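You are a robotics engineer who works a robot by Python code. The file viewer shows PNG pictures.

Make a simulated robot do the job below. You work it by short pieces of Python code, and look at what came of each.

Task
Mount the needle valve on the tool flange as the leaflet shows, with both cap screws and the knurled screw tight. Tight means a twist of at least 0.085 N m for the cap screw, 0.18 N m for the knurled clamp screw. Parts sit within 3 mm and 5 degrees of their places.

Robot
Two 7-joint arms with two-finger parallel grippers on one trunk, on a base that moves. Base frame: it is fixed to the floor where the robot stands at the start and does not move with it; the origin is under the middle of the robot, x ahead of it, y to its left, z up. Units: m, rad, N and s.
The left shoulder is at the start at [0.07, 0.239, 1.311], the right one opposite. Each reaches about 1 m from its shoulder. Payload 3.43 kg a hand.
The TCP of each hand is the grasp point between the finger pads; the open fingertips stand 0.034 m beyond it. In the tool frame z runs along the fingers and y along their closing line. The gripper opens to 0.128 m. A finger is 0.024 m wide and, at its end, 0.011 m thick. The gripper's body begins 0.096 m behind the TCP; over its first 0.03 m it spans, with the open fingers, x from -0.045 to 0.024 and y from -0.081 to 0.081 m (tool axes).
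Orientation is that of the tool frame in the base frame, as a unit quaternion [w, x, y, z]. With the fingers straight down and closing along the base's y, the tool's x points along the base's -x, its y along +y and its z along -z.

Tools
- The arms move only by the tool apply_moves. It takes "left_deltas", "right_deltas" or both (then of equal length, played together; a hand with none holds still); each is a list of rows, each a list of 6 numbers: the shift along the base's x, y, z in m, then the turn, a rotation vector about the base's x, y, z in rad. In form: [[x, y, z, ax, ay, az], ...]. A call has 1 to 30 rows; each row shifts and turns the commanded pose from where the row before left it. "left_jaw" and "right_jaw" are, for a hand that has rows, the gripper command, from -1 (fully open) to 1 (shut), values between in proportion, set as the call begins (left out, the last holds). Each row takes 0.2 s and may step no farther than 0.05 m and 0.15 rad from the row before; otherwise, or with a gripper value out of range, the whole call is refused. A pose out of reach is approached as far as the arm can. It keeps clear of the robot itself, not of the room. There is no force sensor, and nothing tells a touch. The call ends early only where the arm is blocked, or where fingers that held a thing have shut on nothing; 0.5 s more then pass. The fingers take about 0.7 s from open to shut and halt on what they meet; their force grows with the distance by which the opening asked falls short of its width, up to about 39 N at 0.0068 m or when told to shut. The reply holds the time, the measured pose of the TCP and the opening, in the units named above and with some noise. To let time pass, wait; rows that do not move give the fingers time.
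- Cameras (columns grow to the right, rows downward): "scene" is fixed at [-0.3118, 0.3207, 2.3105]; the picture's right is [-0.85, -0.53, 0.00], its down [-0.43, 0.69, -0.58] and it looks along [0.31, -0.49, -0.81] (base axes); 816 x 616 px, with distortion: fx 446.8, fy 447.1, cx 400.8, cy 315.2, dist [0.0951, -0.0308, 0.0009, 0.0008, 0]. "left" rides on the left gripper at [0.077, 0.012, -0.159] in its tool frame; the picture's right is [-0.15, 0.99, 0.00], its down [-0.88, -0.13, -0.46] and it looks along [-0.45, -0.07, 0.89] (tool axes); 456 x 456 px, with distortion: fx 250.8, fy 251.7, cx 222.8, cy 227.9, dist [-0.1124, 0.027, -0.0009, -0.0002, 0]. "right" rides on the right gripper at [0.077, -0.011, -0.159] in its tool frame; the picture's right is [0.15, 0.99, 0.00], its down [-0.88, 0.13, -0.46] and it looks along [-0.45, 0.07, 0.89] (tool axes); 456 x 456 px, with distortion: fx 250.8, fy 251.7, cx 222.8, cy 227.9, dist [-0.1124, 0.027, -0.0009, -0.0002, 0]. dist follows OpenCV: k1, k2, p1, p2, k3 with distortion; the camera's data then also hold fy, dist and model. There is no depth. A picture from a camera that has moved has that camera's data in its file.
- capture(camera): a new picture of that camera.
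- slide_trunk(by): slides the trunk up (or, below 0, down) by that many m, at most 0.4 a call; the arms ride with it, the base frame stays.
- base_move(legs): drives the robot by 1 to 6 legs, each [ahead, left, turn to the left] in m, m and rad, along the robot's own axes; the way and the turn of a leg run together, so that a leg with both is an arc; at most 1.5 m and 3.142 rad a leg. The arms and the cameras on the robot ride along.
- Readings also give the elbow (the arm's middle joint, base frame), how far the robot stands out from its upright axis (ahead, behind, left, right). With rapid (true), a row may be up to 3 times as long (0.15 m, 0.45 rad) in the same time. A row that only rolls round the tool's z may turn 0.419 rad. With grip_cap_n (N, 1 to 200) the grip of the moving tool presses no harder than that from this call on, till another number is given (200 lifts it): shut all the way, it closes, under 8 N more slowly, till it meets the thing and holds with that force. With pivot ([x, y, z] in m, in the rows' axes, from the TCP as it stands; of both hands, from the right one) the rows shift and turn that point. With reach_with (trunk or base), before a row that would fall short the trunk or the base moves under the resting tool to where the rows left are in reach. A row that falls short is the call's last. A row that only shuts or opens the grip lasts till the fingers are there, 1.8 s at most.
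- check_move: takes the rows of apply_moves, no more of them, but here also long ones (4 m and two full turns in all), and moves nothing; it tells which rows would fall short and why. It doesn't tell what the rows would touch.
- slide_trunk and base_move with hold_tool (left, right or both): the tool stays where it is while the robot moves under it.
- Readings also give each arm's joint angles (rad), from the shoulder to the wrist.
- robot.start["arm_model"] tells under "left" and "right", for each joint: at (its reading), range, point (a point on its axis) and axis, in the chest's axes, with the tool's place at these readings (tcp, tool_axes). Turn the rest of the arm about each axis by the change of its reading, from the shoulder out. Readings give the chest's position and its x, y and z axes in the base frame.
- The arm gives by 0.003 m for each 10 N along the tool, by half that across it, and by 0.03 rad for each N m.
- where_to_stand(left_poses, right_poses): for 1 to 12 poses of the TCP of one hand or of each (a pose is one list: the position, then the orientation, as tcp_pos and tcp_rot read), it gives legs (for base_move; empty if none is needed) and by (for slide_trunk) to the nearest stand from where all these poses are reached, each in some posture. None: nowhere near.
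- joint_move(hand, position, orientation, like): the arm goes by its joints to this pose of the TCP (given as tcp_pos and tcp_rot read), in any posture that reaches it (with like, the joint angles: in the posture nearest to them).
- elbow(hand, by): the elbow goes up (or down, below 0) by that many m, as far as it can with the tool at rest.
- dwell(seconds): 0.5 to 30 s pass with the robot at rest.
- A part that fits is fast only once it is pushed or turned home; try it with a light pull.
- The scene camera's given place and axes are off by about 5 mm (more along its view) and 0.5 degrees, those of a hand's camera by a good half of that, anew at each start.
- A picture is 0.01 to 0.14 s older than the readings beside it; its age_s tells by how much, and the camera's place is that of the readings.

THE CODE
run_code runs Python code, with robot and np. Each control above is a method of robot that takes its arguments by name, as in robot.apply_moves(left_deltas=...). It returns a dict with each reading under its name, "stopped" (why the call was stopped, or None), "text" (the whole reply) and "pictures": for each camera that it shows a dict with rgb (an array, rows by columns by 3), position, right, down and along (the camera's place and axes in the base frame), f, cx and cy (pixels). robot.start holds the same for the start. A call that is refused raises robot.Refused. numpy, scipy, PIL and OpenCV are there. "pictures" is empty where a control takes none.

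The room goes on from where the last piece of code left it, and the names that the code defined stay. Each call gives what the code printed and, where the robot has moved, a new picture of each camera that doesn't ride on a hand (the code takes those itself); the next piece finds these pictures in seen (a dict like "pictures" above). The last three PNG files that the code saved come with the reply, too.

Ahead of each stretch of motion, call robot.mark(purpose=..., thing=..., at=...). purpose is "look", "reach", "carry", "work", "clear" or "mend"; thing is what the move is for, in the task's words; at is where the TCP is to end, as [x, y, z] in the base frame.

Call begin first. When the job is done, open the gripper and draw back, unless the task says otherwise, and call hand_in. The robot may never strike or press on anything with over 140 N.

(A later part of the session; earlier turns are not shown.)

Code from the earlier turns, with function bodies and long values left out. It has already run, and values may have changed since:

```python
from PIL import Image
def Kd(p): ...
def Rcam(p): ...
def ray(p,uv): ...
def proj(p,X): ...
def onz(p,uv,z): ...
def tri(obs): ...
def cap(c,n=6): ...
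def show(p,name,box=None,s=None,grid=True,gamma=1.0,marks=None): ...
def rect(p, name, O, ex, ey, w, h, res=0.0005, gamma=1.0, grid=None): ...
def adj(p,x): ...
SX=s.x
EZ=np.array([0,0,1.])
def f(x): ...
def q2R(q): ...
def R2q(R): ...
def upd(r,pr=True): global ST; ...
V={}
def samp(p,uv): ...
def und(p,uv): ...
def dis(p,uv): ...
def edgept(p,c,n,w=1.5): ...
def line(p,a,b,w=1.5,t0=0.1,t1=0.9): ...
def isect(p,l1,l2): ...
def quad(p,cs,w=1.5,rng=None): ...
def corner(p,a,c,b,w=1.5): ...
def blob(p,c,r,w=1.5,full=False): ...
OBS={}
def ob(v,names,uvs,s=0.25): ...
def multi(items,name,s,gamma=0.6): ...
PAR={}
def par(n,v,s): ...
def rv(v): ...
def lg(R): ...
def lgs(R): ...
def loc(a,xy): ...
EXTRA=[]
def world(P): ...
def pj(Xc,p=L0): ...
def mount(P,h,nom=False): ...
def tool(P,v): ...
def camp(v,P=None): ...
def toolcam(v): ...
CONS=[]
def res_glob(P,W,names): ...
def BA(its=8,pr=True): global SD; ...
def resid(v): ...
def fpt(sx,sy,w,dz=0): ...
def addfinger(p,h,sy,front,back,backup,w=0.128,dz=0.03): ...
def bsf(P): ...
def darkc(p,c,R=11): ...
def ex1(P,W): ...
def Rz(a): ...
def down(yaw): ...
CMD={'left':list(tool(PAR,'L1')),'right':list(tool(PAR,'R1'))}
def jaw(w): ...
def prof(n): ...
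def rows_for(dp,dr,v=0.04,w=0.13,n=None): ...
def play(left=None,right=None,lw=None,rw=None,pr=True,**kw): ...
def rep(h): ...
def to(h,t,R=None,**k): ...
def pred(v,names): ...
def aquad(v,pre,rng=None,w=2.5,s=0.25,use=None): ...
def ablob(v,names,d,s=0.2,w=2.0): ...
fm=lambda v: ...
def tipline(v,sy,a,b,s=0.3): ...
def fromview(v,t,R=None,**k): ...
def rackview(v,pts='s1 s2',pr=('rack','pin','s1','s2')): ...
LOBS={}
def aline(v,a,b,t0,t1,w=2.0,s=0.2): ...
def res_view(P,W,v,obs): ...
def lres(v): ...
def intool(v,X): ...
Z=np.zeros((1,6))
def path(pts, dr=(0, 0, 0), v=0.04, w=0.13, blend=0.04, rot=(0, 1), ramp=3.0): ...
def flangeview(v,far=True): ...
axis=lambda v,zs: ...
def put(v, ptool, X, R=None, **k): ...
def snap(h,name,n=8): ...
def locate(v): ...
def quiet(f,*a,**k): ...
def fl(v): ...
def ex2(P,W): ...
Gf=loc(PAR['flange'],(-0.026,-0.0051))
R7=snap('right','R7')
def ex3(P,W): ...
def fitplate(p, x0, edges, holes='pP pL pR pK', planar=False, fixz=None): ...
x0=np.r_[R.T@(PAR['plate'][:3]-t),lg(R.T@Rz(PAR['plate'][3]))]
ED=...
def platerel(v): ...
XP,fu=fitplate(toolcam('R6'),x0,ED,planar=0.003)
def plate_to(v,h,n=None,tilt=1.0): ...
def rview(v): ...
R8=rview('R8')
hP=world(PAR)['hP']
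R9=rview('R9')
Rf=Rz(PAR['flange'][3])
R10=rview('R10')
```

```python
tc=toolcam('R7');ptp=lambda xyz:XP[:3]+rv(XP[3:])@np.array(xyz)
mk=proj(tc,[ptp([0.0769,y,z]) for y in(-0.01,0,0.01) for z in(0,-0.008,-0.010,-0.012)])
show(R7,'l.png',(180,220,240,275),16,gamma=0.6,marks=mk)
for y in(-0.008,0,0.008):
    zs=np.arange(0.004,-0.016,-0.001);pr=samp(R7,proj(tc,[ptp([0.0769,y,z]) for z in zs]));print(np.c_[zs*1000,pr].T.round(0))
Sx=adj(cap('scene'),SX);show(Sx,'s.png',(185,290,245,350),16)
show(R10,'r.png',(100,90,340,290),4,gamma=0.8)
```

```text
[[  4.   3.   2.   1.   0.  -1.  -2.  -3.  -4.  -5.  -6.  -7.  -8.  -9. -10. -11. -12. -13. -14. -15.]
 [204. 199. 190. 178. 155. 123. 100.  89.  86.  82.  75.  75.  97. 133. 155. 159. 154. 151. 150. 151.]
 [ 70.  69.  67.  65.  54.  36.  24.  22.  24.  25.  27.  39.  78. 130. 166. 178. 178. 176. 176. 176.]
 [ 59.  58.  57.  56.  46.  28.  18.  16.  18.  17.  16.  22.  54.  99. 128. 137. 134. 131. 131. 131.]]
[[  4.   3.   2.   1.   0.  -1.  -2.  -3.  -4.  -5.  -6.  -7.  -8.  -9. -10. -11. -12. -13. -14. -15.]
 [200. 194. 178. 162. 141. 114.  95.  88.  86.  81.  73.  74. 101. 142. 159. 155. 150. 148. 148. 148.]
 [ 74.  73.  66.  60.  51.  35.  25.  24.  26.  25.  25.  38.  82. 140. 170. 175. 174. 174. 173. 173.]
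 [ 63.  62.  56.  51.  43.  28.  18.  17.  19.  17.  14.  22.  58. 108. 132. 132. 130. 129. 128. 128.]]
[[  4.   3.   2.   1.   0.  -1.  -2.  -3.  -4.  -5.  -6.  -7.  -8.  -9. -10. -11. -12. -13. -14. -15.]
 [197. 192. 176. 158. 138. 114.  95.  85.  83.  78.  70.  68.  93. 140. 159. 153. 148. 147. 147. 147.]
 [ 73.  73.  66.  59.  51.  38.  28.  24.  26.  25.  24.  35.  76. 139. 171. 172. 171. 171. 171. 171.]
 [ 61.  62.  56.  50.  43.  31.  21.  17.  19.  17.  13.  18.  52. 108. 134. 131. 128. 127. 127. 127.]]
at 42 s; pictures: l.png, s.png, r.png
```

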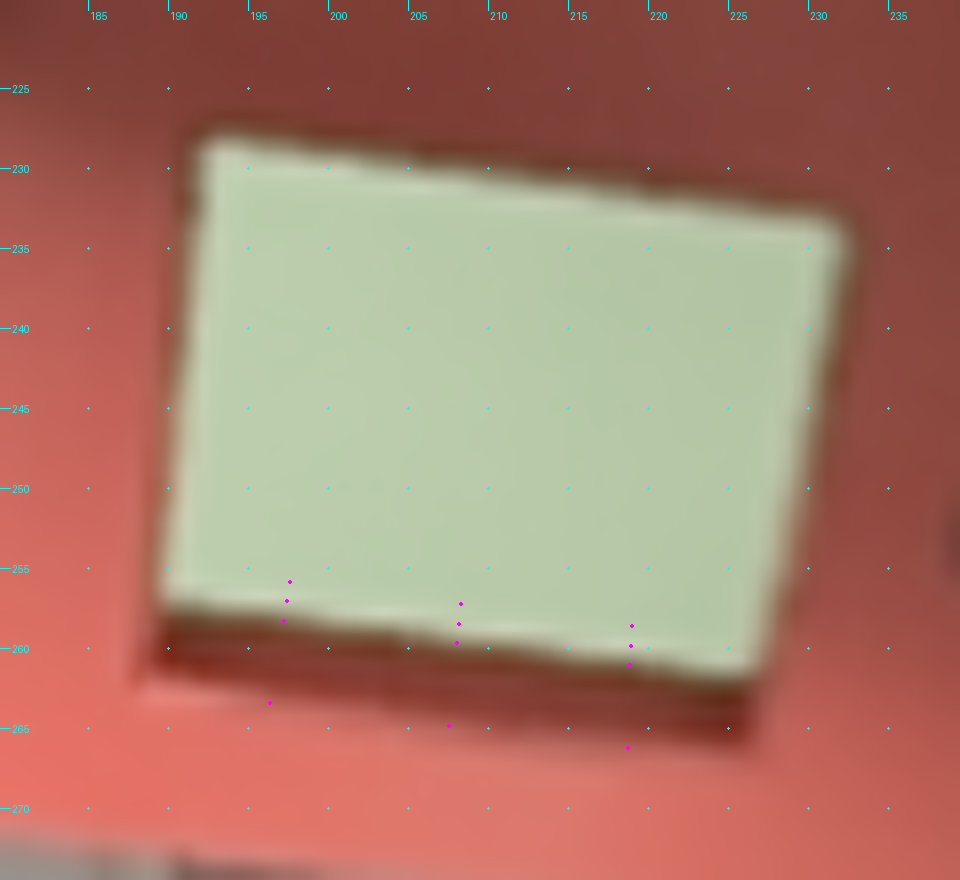

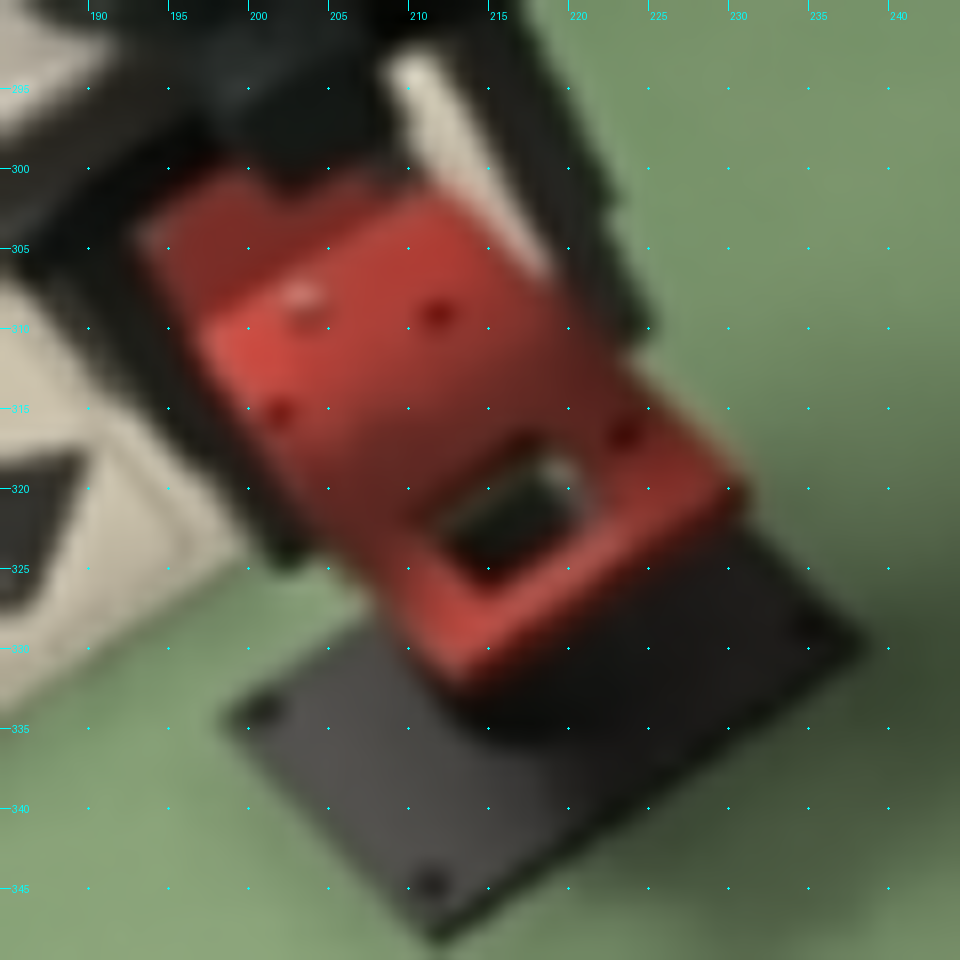

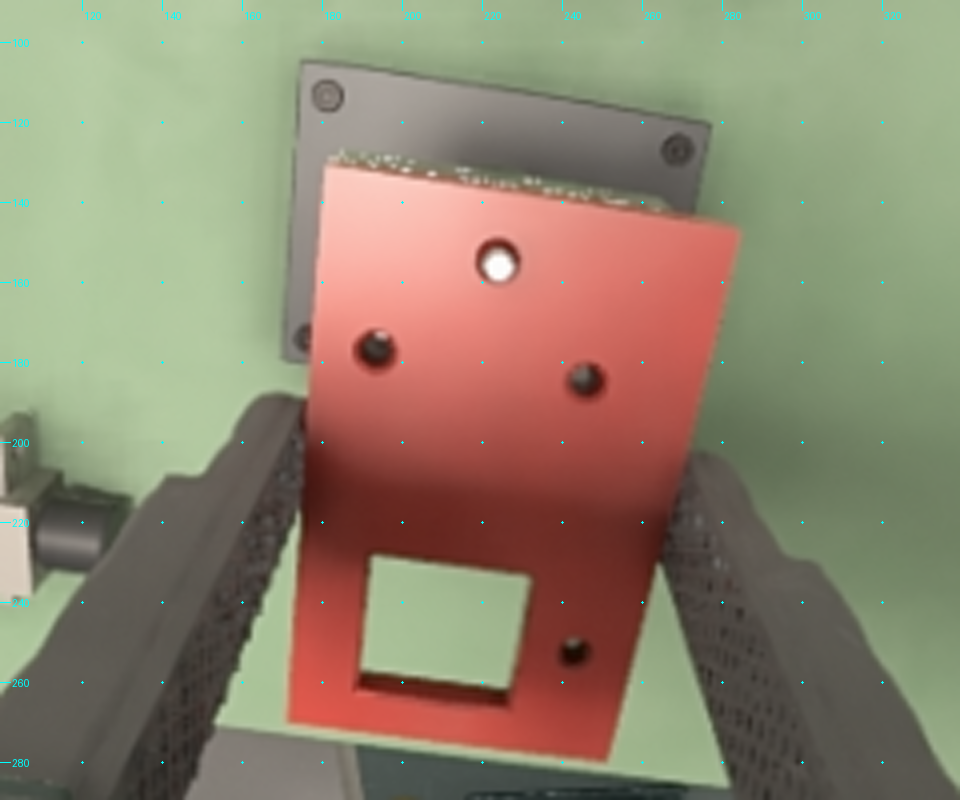

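```python
robot.mark(purpose='work',thing='adapter plate',at=[Gf[0],Gf[1],1.0])
play(right=rows_for([0,0,-0.0035],[0,0,0],n=2))
R11=rview('R11')
multi([(R10,(170,120,240,190)),(R11,(170,120,240,190))],'r.png',10)
for v in('R6','R8','R9','R10','R11'):
    x,fu=fitplate(toolcam(v),x0,[('pNR','pFR',.03,.3),('pNL','pFL',.03,.3),('pFR','pFL',.05,.95),('pNR','pFR',.7,.97),('pNL','pFL',.65,.97),('pNR','pNL',.9,.98)],holes='pK');print(v,x[:3],rv(x[3:])[:2,2],V[v]['t'],V[v]['position'])
print([blob(V[v],(224,155.5),3.7,1.2,True) for v in('R9','R10','R11')])
print([OBS[(v,n)][0] for v in('R10','R11') for n in('bFL','bFR')])
```

```text
t 42.9 right [0.77, -0.1331, 1.0025] err [-2.7  1.   9.1] [ 1. -2. -3.] w 0.0738 q [1.541, 0.12, -1.719, 1.377, -1.574, 1.408, 1.47] elbL -0.301 z 1.295 chest 1.311
R11 cost 6.6 err [-2.   0.7  9.5]
R11 tcp [ 0.7707 -0.1334  1.0029] pin hole (underside) rel. pin foot mm [ 0.08 -0.63  2.76] rot mrad [-0.2 -2.9 -0.5]
R6 [ 0.0247 -0.0051  0.0276] [-0.0036 -0.0101] [ 0.6433 -0.3293  0.8766] [ 0.5663 -0.3362  1.0367]
R8 [ 0.0249 -0.005   0.0276] [ 0.0029 -0.0002] [ 0.7717 -0.1318  1.0181] [ 0.8476 -0.1381  1.1766]
R9 [ 0.0249 -0.0051  0.0277] [ 0.0055 -0.0089] [ 0.7707 -0.1333  1.0092] [ 0.8477 -0.1398  1.1679]
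R10 [ 0.0249 -0.0051  0.0277] [ 0.0006 -0.0107] [ 0.7699 -0.1331  1.0025] [ 0.8481 -0.1397  1.1619]
R11 [ 0.025  -0.0051  0.0277] [ 0.0007 -0.0105] [ 0.77   -0.1331  1.0025] [ 0.8485 -0.1395  1.1618]
[(array([224.0266, 154.6471]), 6.522356033325195, 6.680424690246582, 36), (array([224.2239, 155.967 ]), 6.816986560821533, 7.358367919921875, 36), (array([224.2675, 155.9751]), 6.730395793914795, 7.370103359222412, 36)]
[array([181.4438, 113.5136]), array([268.9598, 127.0381]), array([181.2587, 113.3946]), array([268.8287, 126.9336])]
at 43 s; pictures: scene, r.png
```

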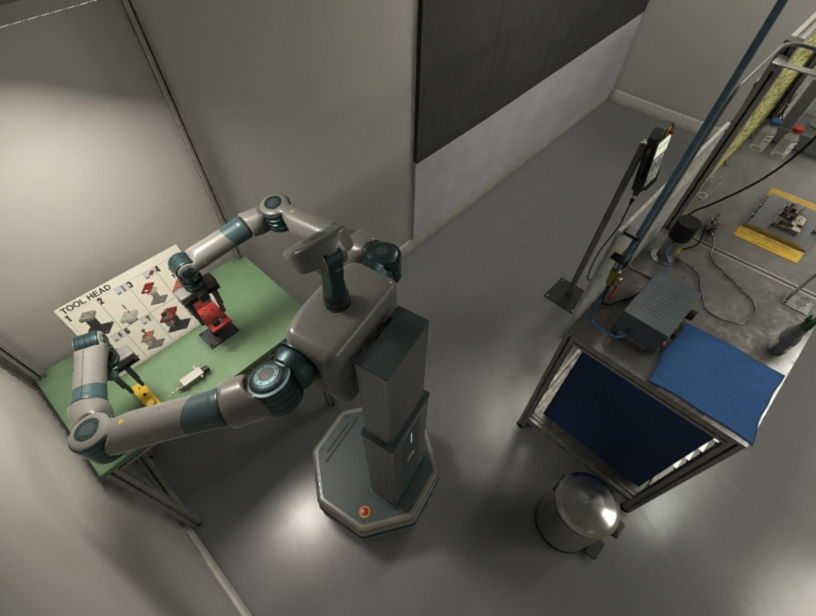

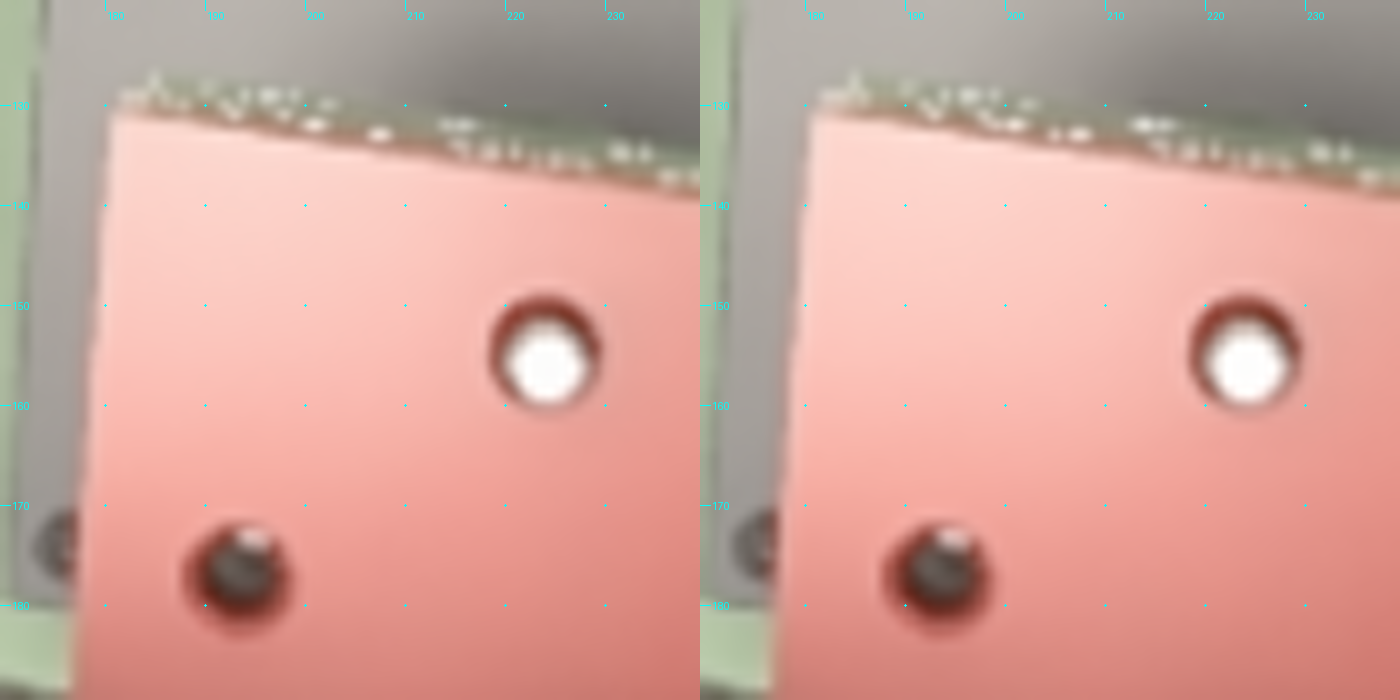

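```python
FY=PAR['flange'][3];EF=Rz(FY)[:,0];EL=Rz(FY)[:,1]
def FL(f,l,z):return f*EF+l*EL+z*EZ
def pathR(pts,Rfun,v=0.04,w=0.147,blend=0.05,ramp=3.0):
    n0=2;vv=v
    while True:
        rows=path(pts,v=vv,blend=blend,ramp=ramp);n=len(rows)
        ww=np.minimum(1,np.minimum(np.arange(n)+1,n-np.arange(n))/ramp);u=np.r_[0,np.cumsum(ww)/ww.sum()]
        Rs=[Rfun(x) for x in u];rows[:,3:]=[lg(b@a.T) for a,b in zip(Rs,Rs[1:])]
        if np.linalg.norm(rows[:,3:],axis=1).max()<=w:return rows
        vv*=0.97
seg=lambda u,a,b:float(np.clip((u-a)/(b-a),0,1))
play(right=rows_for([0,0,0.0068],[0,0,0],n=2))
PK=FL(0.80,-0.135,1.0)
robot.mark(purpose='clear',thing='adapter plate',at=PK.tolist())
play(right=Z,rw=0.095)
R12=snap('right','R12');show(R12,'r.png',(100,90,340,290),4,gamma=0.8)
t0,Rs=CMD['right'];e=lg(down(FY-np.pi)@Rs.T)
rrows=pathR([t0,t0+[0,0,0.075],FL(0.79,-0.09,1.06),PK],lambda u:rv(EF*np.radians(60)*seg(u,0.3,1))@Rz(np.pi*seg(u,0.08,1))@rv(e*u)@Rs,blend=0.04)
print(len(rrows),robot.check_move(right_deltas=rrows.tolist())['text'])
quiet(ablob,'L19','s1 s2',0.0102);aline('L19','rNR','rFR',0.3,0.65);aline('L19','rNL','rFL',0.05,0.6);aline('L19','rNR','rNL',0.05,0.95);locate('L19');print(tool(PAR,'L19')[0],tool(PAR,'L18')[0],PAR['s1'])
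```

```text
t 43.5 right [0.7701, -0.1331, 1.0025] err [-2.6  1.   2.3] [ 1. -0. -3.] w 0.0738 q [1.541, 0.122, -1.719, 1.381, -1.573, 1.408, 1.471] elbL -0.303 z 1.295 chest 1.311
t 44.5 right [0.7704, -0.1339, 1.0026] err [-2.3  0.2  2.4] [-1. -0. -3.] w 0.0947 q [1.541, 0.122, -1.719, 1.382, -1.573, 1.408, 1.473] elbL -0.303 z 1.295 chest 1.311
28 every row is in reach
[0.8097 0.1893 0.95  ] [0.8092 0.1898 0.9501] [0.8074 0.1889 0.8637]
at 45 s; pictures: scene, r.png
```

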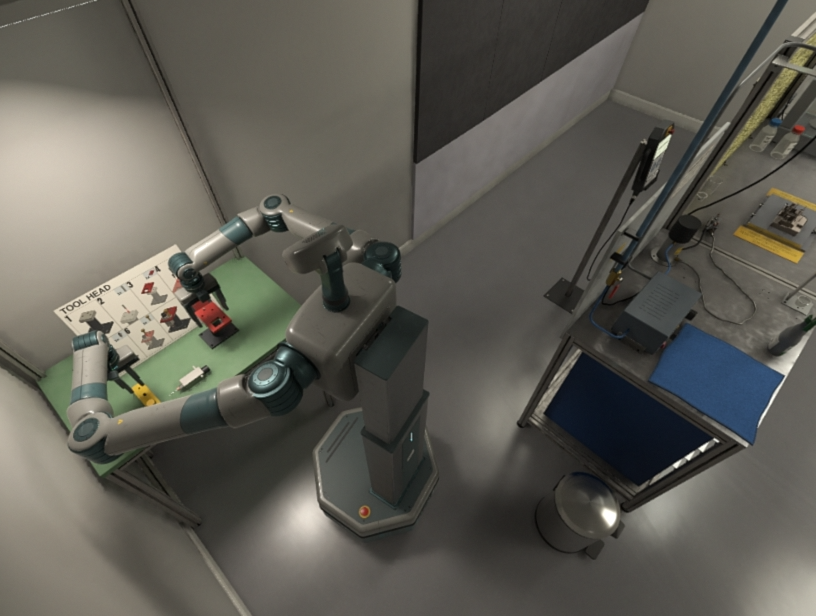

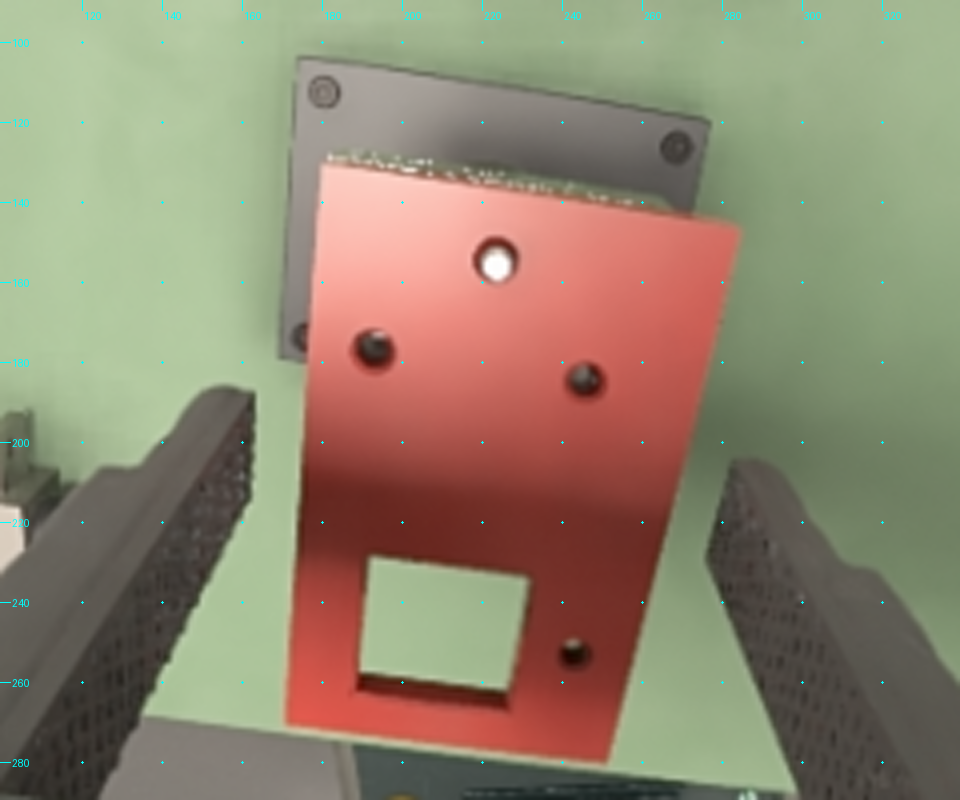

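```python
s1=PAR['s1'].copy()
robot.mark(purpose='reach',thing='first cap screw',at=[s1[0],s1[1],0.897])
lrows=fromview('L19',[s1[0],s1[1],0.8985],n=8)
play(left=np.vstack([np.zeros((len(rrows)-8,6)),lrows]),right=rrows)
def lrack(v,pts='s1 s2'):
    p=snap('left',v);quiet(ablob,v,pts,0.0102);locate(v)
    aline(v,'rNR','rFR',0.32,0.6);aline(v,'rNL','rFL',0.3,0.6);aline(v,'vNR','vNL',0.6,0.95);aline(v,'vFR','vFL',0.5,0.95);aline(v,'rFR','rFL',0.28,0.66)
    c=locate(v);t=tool(PAR,v)[0];print(v,'cost %.1f'%c,t,'err',np.round((t-p['cmd'][0])*1000,1),{n:np.round(1000*intool(v,PAR[n]),1) for n in pts.split()});return p
L20=lrack('L20');R13=snap('right','R13')
show(L20,'l.png',(165,140,275,260),9,gamma=0.6,marks=np.vstack([fm('L20'),pred('L20','s1 s2')]));show(R13,'r.png',(0,0,456,330),3,marks=pred('R13','fNR fNL fFL fFR bNL bNR bFL bFR'))
```

```text
t 51.2 left [0.8061, 0.1878, 0.9001] err [-1.1 -1.1  2.5] [ 1. -3. -2.] w 0.0244 q [1.237, 0.805, -1.478, 1.375, 1.37, -1.372, 0.379] elbL 0.442 z 1.208 chest 1.310
t 51.2 right [0.7515, -0.2999, 1.0012] err [-3.  -1.7  1.2] [-2.  6. -5.] w 0.0947 q [0.963, 0.864, -1.206, 1.768, -1.234, 0.693, -2.456] elbL -0.617 z 1.149 chest 1.310
L20 cost 14.7 [0.8061 0.188  0.8998] err [-1.1 -0.9  2.2] {'s1': array([-0.9,  1.2, 36.1]), 's2': array([37.2,  0.4, 35.8])}
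at 51 s; pictures: scene, l.png, r.png
```

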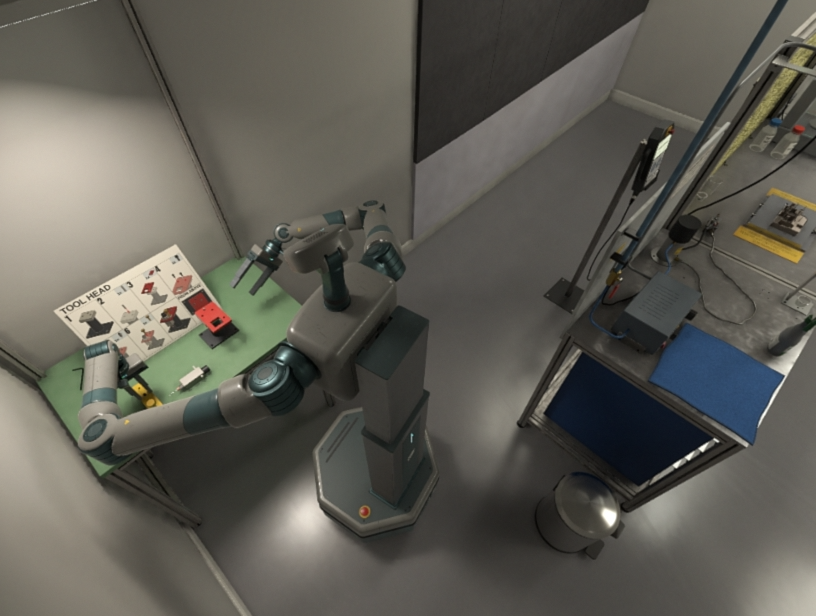

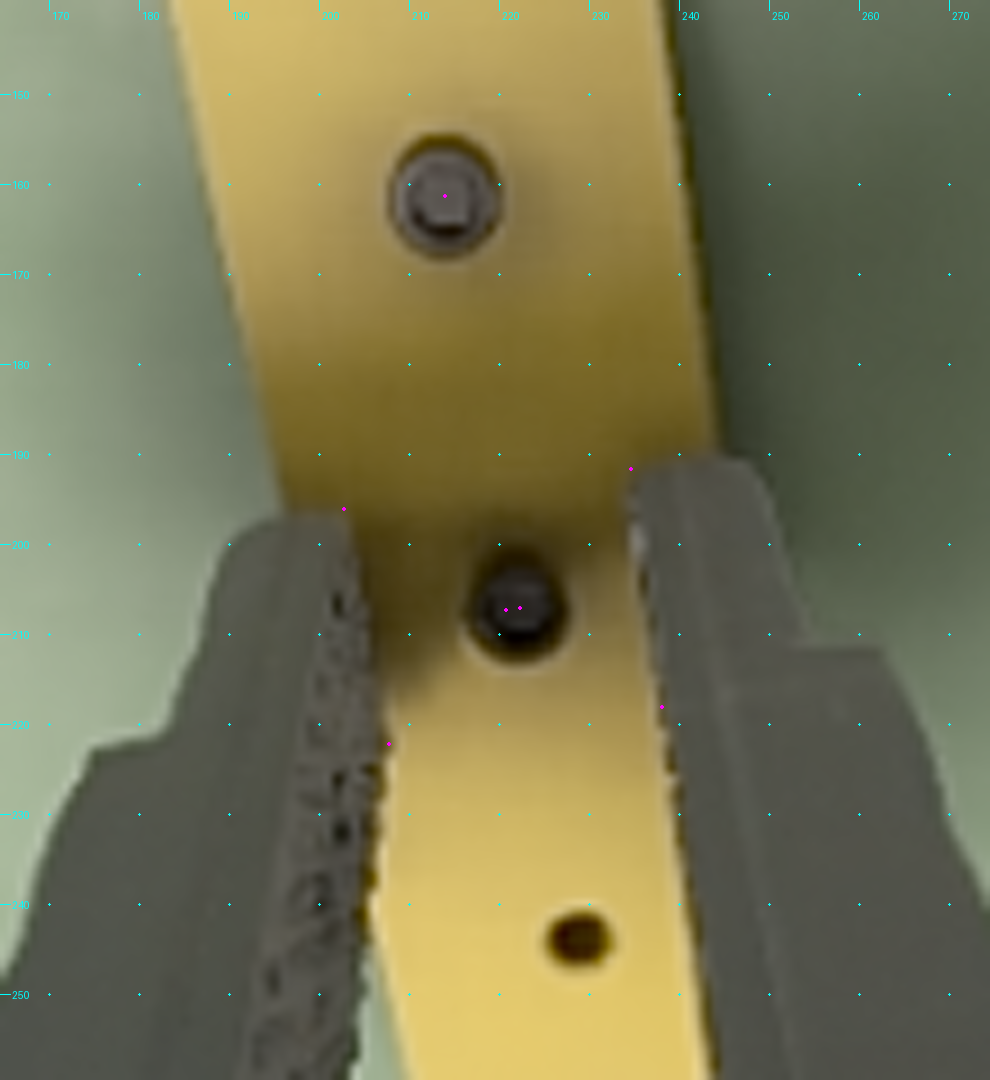

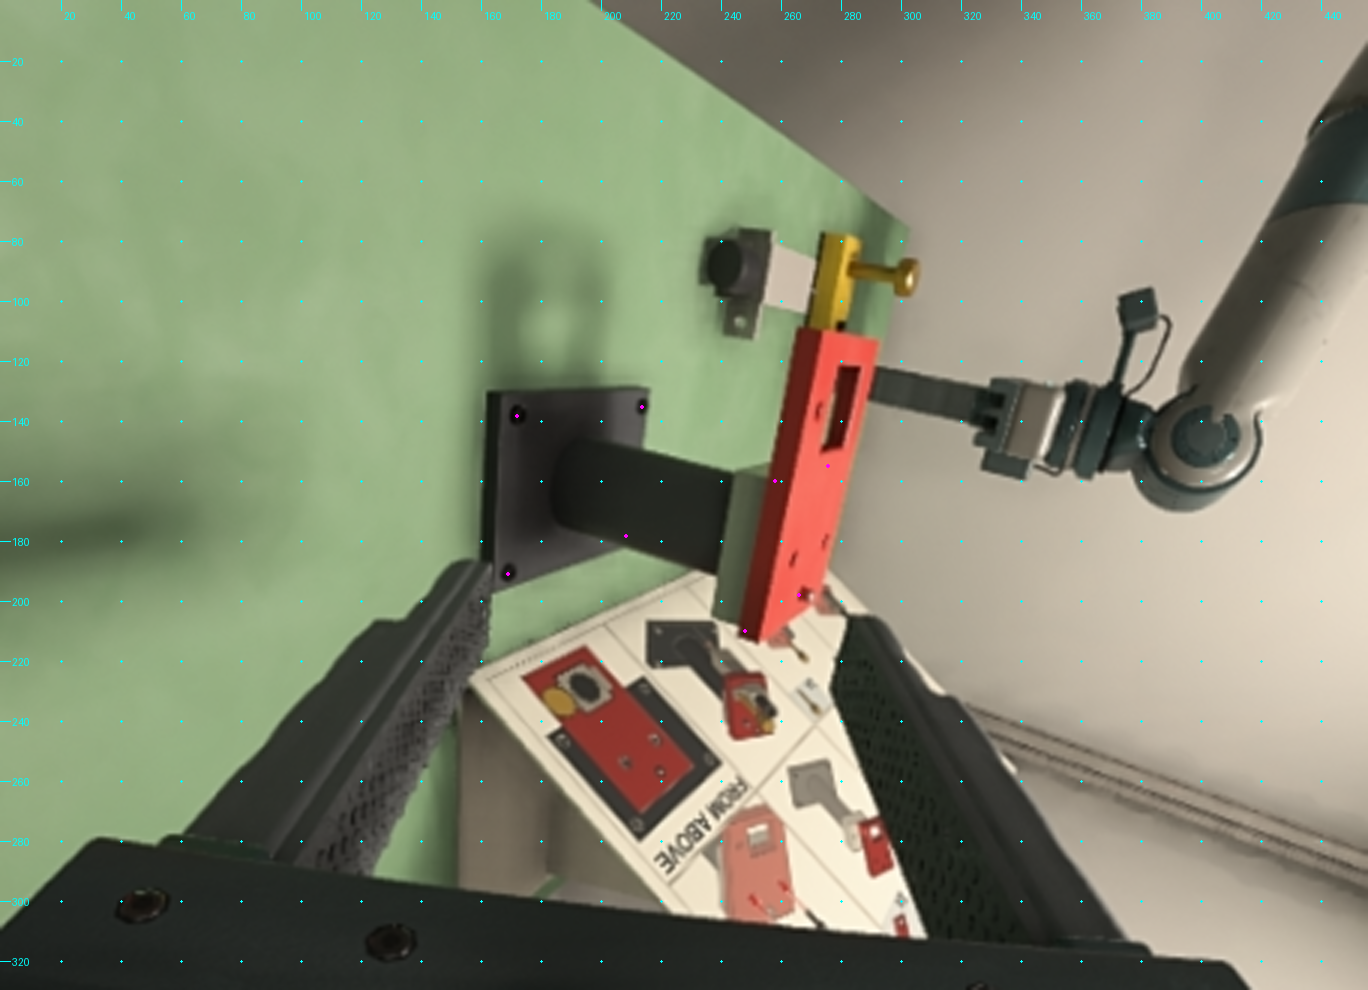

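```python
par('mp',[0,0,0.009,0],[0.002,0.002,0.003,0.02])
def mpl(P,xyz):
    a=P['flange'];m=P['mp'];o=loc(a,m[:3]);return loc(np.r_[o,a[3]+np.pi+m[3]],xyz)
def ex4(P,W):
    a=P['plate'];w=P['win'];pw=P['pw'][0];f=P['flange'];m=P['mp'];o=np.r_[loc(f,m[:3]),f[3]+np.pi+m[3]]
    for n,xy in dict(mFL=(-a[4],-pw),mFR=(-a[4],a[6]),mNR=(a[5],a[6]),mNL=(a[5],-pw),mR=(0,a[7]),mL=(0,-a[7]),mP=(-a[8],0),mK=(a[9],a[10]),
        uFR=(-a[4],a[6],-P['th'][0]),uNR=(a[5],a[6],-P['th'][0]),
        oFL=(w[0]-w[2],w[1]-w[3]),oFR=(w[0]-w[2],w[1]+w[3]),oNR=(w[0]+w[2],w[1]+w[3]),oNL=(w[0]+w[2],w[1]-w[3])).items():W[n]=loc(o,xy)
par('th',[0.008],0.003);EXTRA.append(ex4)
quiet(ablob,'R12','bFL bFR',0.0095,0.2);locate('R12');ablob('R12','mL mR mK',0.007,0.3)
for a,b,t0,t1 in[('mFL','mNL',.03,.3),('mFL','mNL',.6,.97),('mFR','mNR',.03,.97),('mNL','mNR',.05,.95),('mFL','mFR',.9,.98)]:aline('R12',a,b,t0,t1)
ablob('R13','bNR bFR bNL',0.008,0.3);locate('R13')
for a,b,t0,t1 in[('mFL','mNL',.1,.97),('mFR','mNR',.03,.97),('mNL','mNR',.1,.9),('uFR','uNR',.6,.97)]:print(aline('R13',a,b,t0,t1))
BA(10,['mright','mleft','fing','flange','mp','th','plate','pw','bolts','rack','s1','s2','kn','valve']);resid('R12');lres('R12');resid('R13');lres('R13')
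W=world(PAR)
show(R13,'r.png',(225,65,315,220),7,gamma=0.7,marks=np.vstack([pred('R13','mFL mFR mNL mNR uFR uNR mL mR mP mK oFL oFR oNL oNR vNR vFR rNR rNL kn s2'),proj(camp('R13'),W['hP']+[0,0,0.014])]))
print(intool('L20',PAR['s1']),tool(PAR,'L20')[0])
```

```text
R12 mL [193.14 177.07] off [0.88 0.7 ] dia 6.4 8.7 36
R12 mR [245.84 184.37] off [0.91 0.33] dia 6.6 8.0 36
R12 mK [243.64 253.41] off [1.39 1.49] dia 4.4 7.7 36
R13 bNR [172.01 137.89] off [ 0.27 -0.36] dia 6.9 8.5 36
R13 bFR [169.21 191.68] off [0.39 0.76] dia 7.8 12.3 36
R13 bNL [213.71 135.03] off [ 0.34 -0.19] dia 6.3 8.7 36
[[274.55   191.9681]
 [292.3113 116.3068]]
[[252.8331 211.44  ]
 [273.1976 113.5394]]
[[290.2929 112.4728]
 [275.21   109.371 ]]
[[256.5466 153.5503]
 [264.5538 111.931 ]]
cost 466.4 n 1229 dof 924 it 9
mright [ 0.0018  0.0001  0.0044 -0.0012 -0.0006 -0.0014] +- [0.29 0.24 0.53 0.74 0.91 0.8 ]
mleft [-0.0007 -0.0003  0.0035 -0.0075  0.0023 -0.0022] +- [0.29 0.22 0.52 0.77 1.08 0.77]
fing [ 0.0337  0.0117 -0.      0.0006] +- [0.43 0.09 0.16 0.12]
flange [ 0.7962 -0.1329  0.9646 -0.2086  0.0319  0.0321  0.0322  0.02    0.02    0.0001] +- [0.17 0.13 0.53 0.78 0.08 0.13 0.05 0.06 0.19 0.2 ]
mp [ 0.0001 -0.0006  0.0106  0.0003] +- [0.25 0.23 0.41 1.76]
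th [0.0098] +- [0.24]
plate [ 0.6186 -0.3344  0.8483 -0.0698  0.0318  0.0884  0.0422  0.02    0.0203  0.06    0.0292] +- [0.25 0.22 0.7  1.35 0.11 0.21 0.13 0.08 0.11 0.17 0.14]
pw [0.0321] +- [0.11]
bolts [-0.0001  0.      0.8502  0.036   0.051 ] +- [0.14 0.1  0.5  0.1  0.08]
rack [ 0.7858  0.1928  0.8611 -0.1782  0.0797  0.0201] +- [0.24 0.19 0.63 0.93 0.16 0.05]
s1 [0.8074 0.1888 0.8633] +- [0.26 0.2  0.77]
s2 [0.7699 0.1956 0.8639] +- [0.22 0.2  0.74]
kn [0.7287 0.203  0.9131] +- [0.33 0.29 1.24]
valve [ 0.7207  0.0595  0.8719 -0.206   0.0166  0.0373] +- [0.19 0.19 0.5  1.49 0.03 0.12]
R12 d [-0.   0.2 -0.5  0.2  0.3 -0.3] {'bFL': (0.09, -0.01), 'bFR': (-0.12, -0.05), 'mL': (-0.28, -0.19), 'mR': (0.17, 0.2), 'mK': (-0.26, -0.31)}
R12 lines [ 0.5  0.4 -1.2 -0.2 -0.2  1.5 -0.   0.1 -0.2  2.5]
R13 d [ 0.3 -0.  -0.2 -0.7 -0.2  0.3] {'bNR': (0.06, 0.14), 'bFR': (-0.09, -0.95), 'bNL': (-0.01, 0.0)}
R13 lines [-0.5 -0.5 -0.6  0.1  0.7 -1.2  0.2 -0.1]
[-0.001   0.0011  0.0365] [0.806  0.1879 0.8998]
at 51 s; pictures: r.png
```

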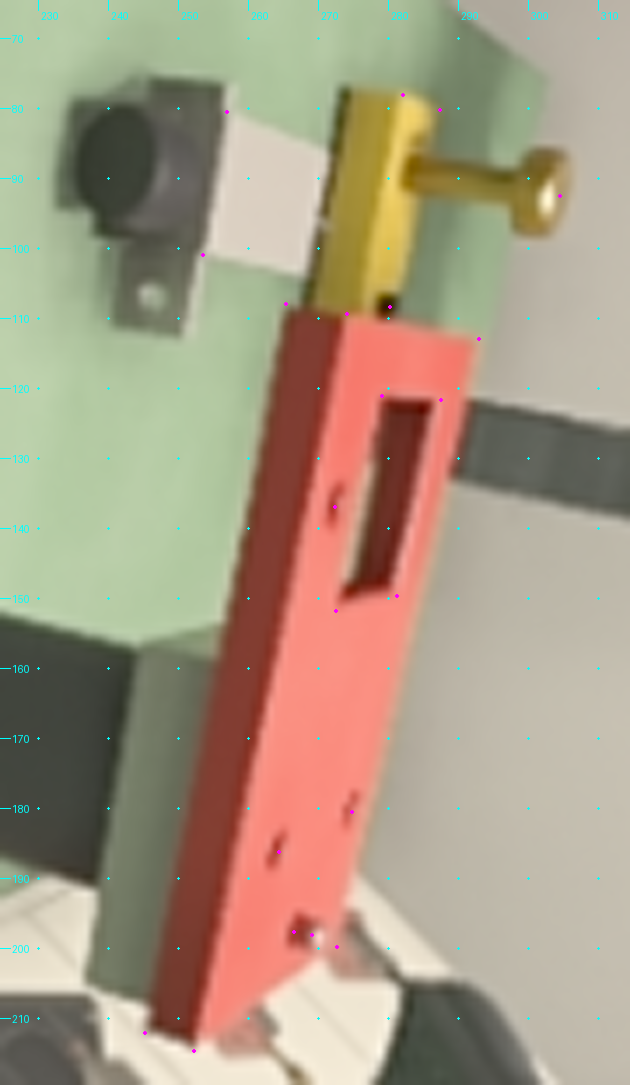

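```python
CONS.append(lambda P,W:(P['mp'][2]-0.010)/0.0002);BA(10,['flange','mp','rack','s1'])
s1=PAR['s1'].copy();RZ=PAR['rack'][2]
play(left=put('L20',[0,0,0.0347],[s1[0],s1[1],RZ],n=2))
L21=lrack('L21');show(L21,'l.png',(185,170,255,240),12,gamma=0.5,marks=np.vstack([fm('L21'),pred('L21','s1 s2')]))
```

```text
cost 468.1 n 1230 dof 925 it 1
flange [ 0.7961 -0.1329  0.9649 -0.2086  0.0319  0.0321  0.0321  0.02    0.02    0.0001] +- [0.17 0.13 0.49 0.78 0.08 0.13 0.05 0.06 0.19 0.2 ]
mp [ 0.0001 -0.0006  0.0101  0.0002] +- [0.25 0.23 0.18 1.75]
rack [ 0.7858  0.1928  0.8612 -0.1783  0.0797  0.0201] +- [0.24 0.19 0.62 0.93 0.15 0.05]
s1 [0.8074 0.1888 0.8634] +- [0.26 0.2  0.77]
t 52.1 left [0.8077, 0.1894, 0.8948] err [-0.7 -0.3  1.2] [ 1. -3. -0.] w 0.0244 q [1.232, 0.803, -1.478, 1.365, 1.368, -1.367, 0.372] elbL 0.440 z 1.207 chest 1.310
L21 cost 17.7 [0.8067 0.1896 0.8955] err [-1.7 -0.1  1.9] {'s1': array([-0.7, -0.7, 32.1]), 's2': array([37.4, -1.4, 31.3])}
at 52 s; pictures: scene, l.png
```

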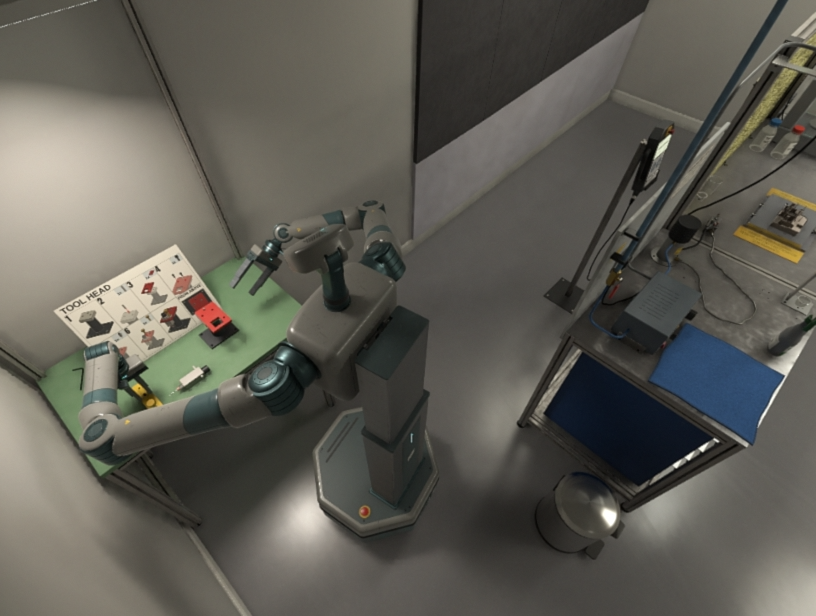

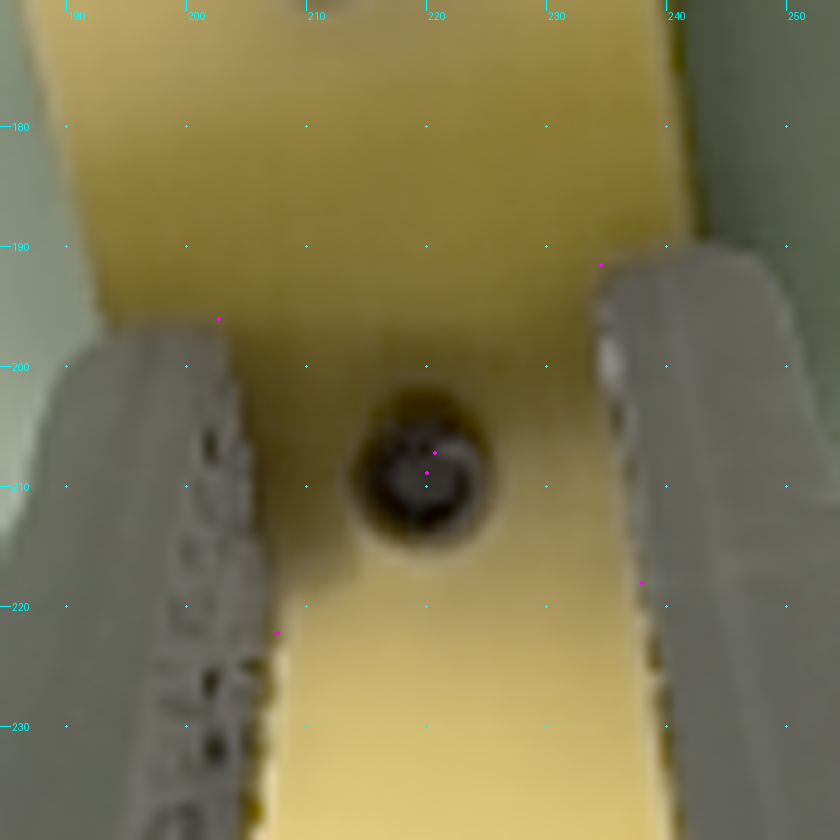

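```python
play(left=np.vstack([np.r_[0.0007*EF-0.0002*EL+0.0002*EZ,0,0,0],Z,Z]),lw=0.0)
L22=lrack('L22','s2');print(intool('L22',PAR['s1']))
show(L22,'l.png',(195,180,245,235),16,gamma=0.5,marks=np.vstack([fm('L22'),pred('L22','s1')]))
```

```text
t 53.1 left [0.8077, 0.1884, 0.896] err [-1.4 -1.   2.2] [-1. -1. -2.] w 0.0088 q [1.232, 0.801, -1.478, 1.363, 1.37, -1.368, 0.372] elbL 0.438 z 1.206 chest 1.310
L22 cost 13.4 [0.8072 0.1887 0.896 ] err [-1.9 -0.7  2.2] {'s2': array([38. , -0.6, 31.9])}
[-0.0001  0.0002  0.0326]
at 53 s; pictures: scene, l.png
```

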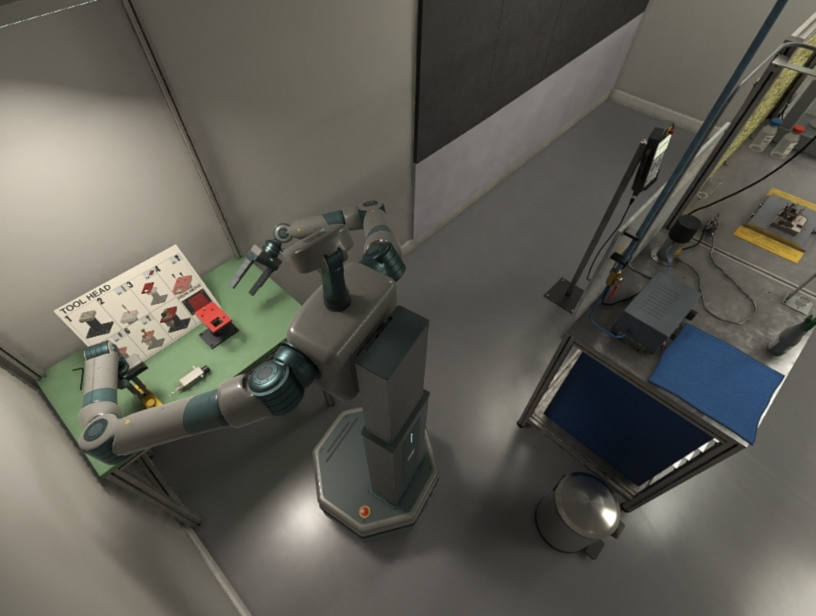

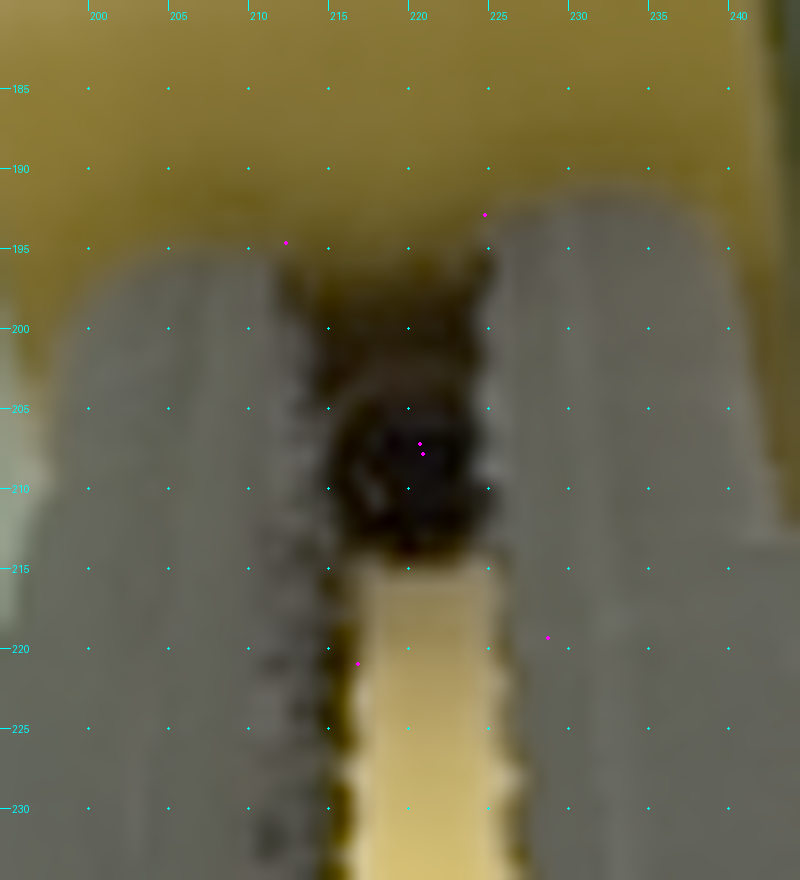

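```python
W=world(PAR);H=W['mL'].copy();print(H,W['hL'])
t0=tool(PAR,'L22')[0]
robot.mark(purpose='carry',thing='first cap screw',at=[H[0],H[1],1.02])
rows=path([t0,t0+[0,0,0.085],[0.805,0.03,1.07],[H[0],H[1],1.075],[H[0],H[1],1.045]],dr=(0,0,1.85),rot=(0.1,0.95),w=0.148);print(len(rows),robot.check_move(left_deltas=rows.tolist())['text'])
play(left=rows)
L23=snap('left','L23');R14=snap('right','R14')
show(L23,'l.png',(100,80,340,290),5,gamma=0.7,marks=pred('L23','mFL mFR mNL mNR mL mR mP mK bNL bNR bFL bFR'))
def side(p,name,box=(250,140,330,225),s=11,marks=None,gamma=0.6):
    show(p,name,box,s,gamma=gamma,marks=marks);Image.open(name).rotate(90,expand=True).save(name)
t,R=tool(PAR,'L23');side(R14,'r.png',marks=proj(camp('R13'),[t+R@[0,0,z] for z in(0.034,0.0548)]))
```

```text
[ 0.8002 -0.1139  0.975 ] [ 0.8002 -0.1133  0.9649]
17 every row is in reach
t 57.8 left [0.8027, -0.115, 1.043] err [ 0.6 -1.8  0.2] [ 0. -5. -4.] w 0.0088 q [1.408, 0.344, -1.386, 1.466, 1.396, -1.679, 2.742] elbL 0.297 z 1.251 chest 1.309
at 58 s; pictures: scene, l.png, r.png
```

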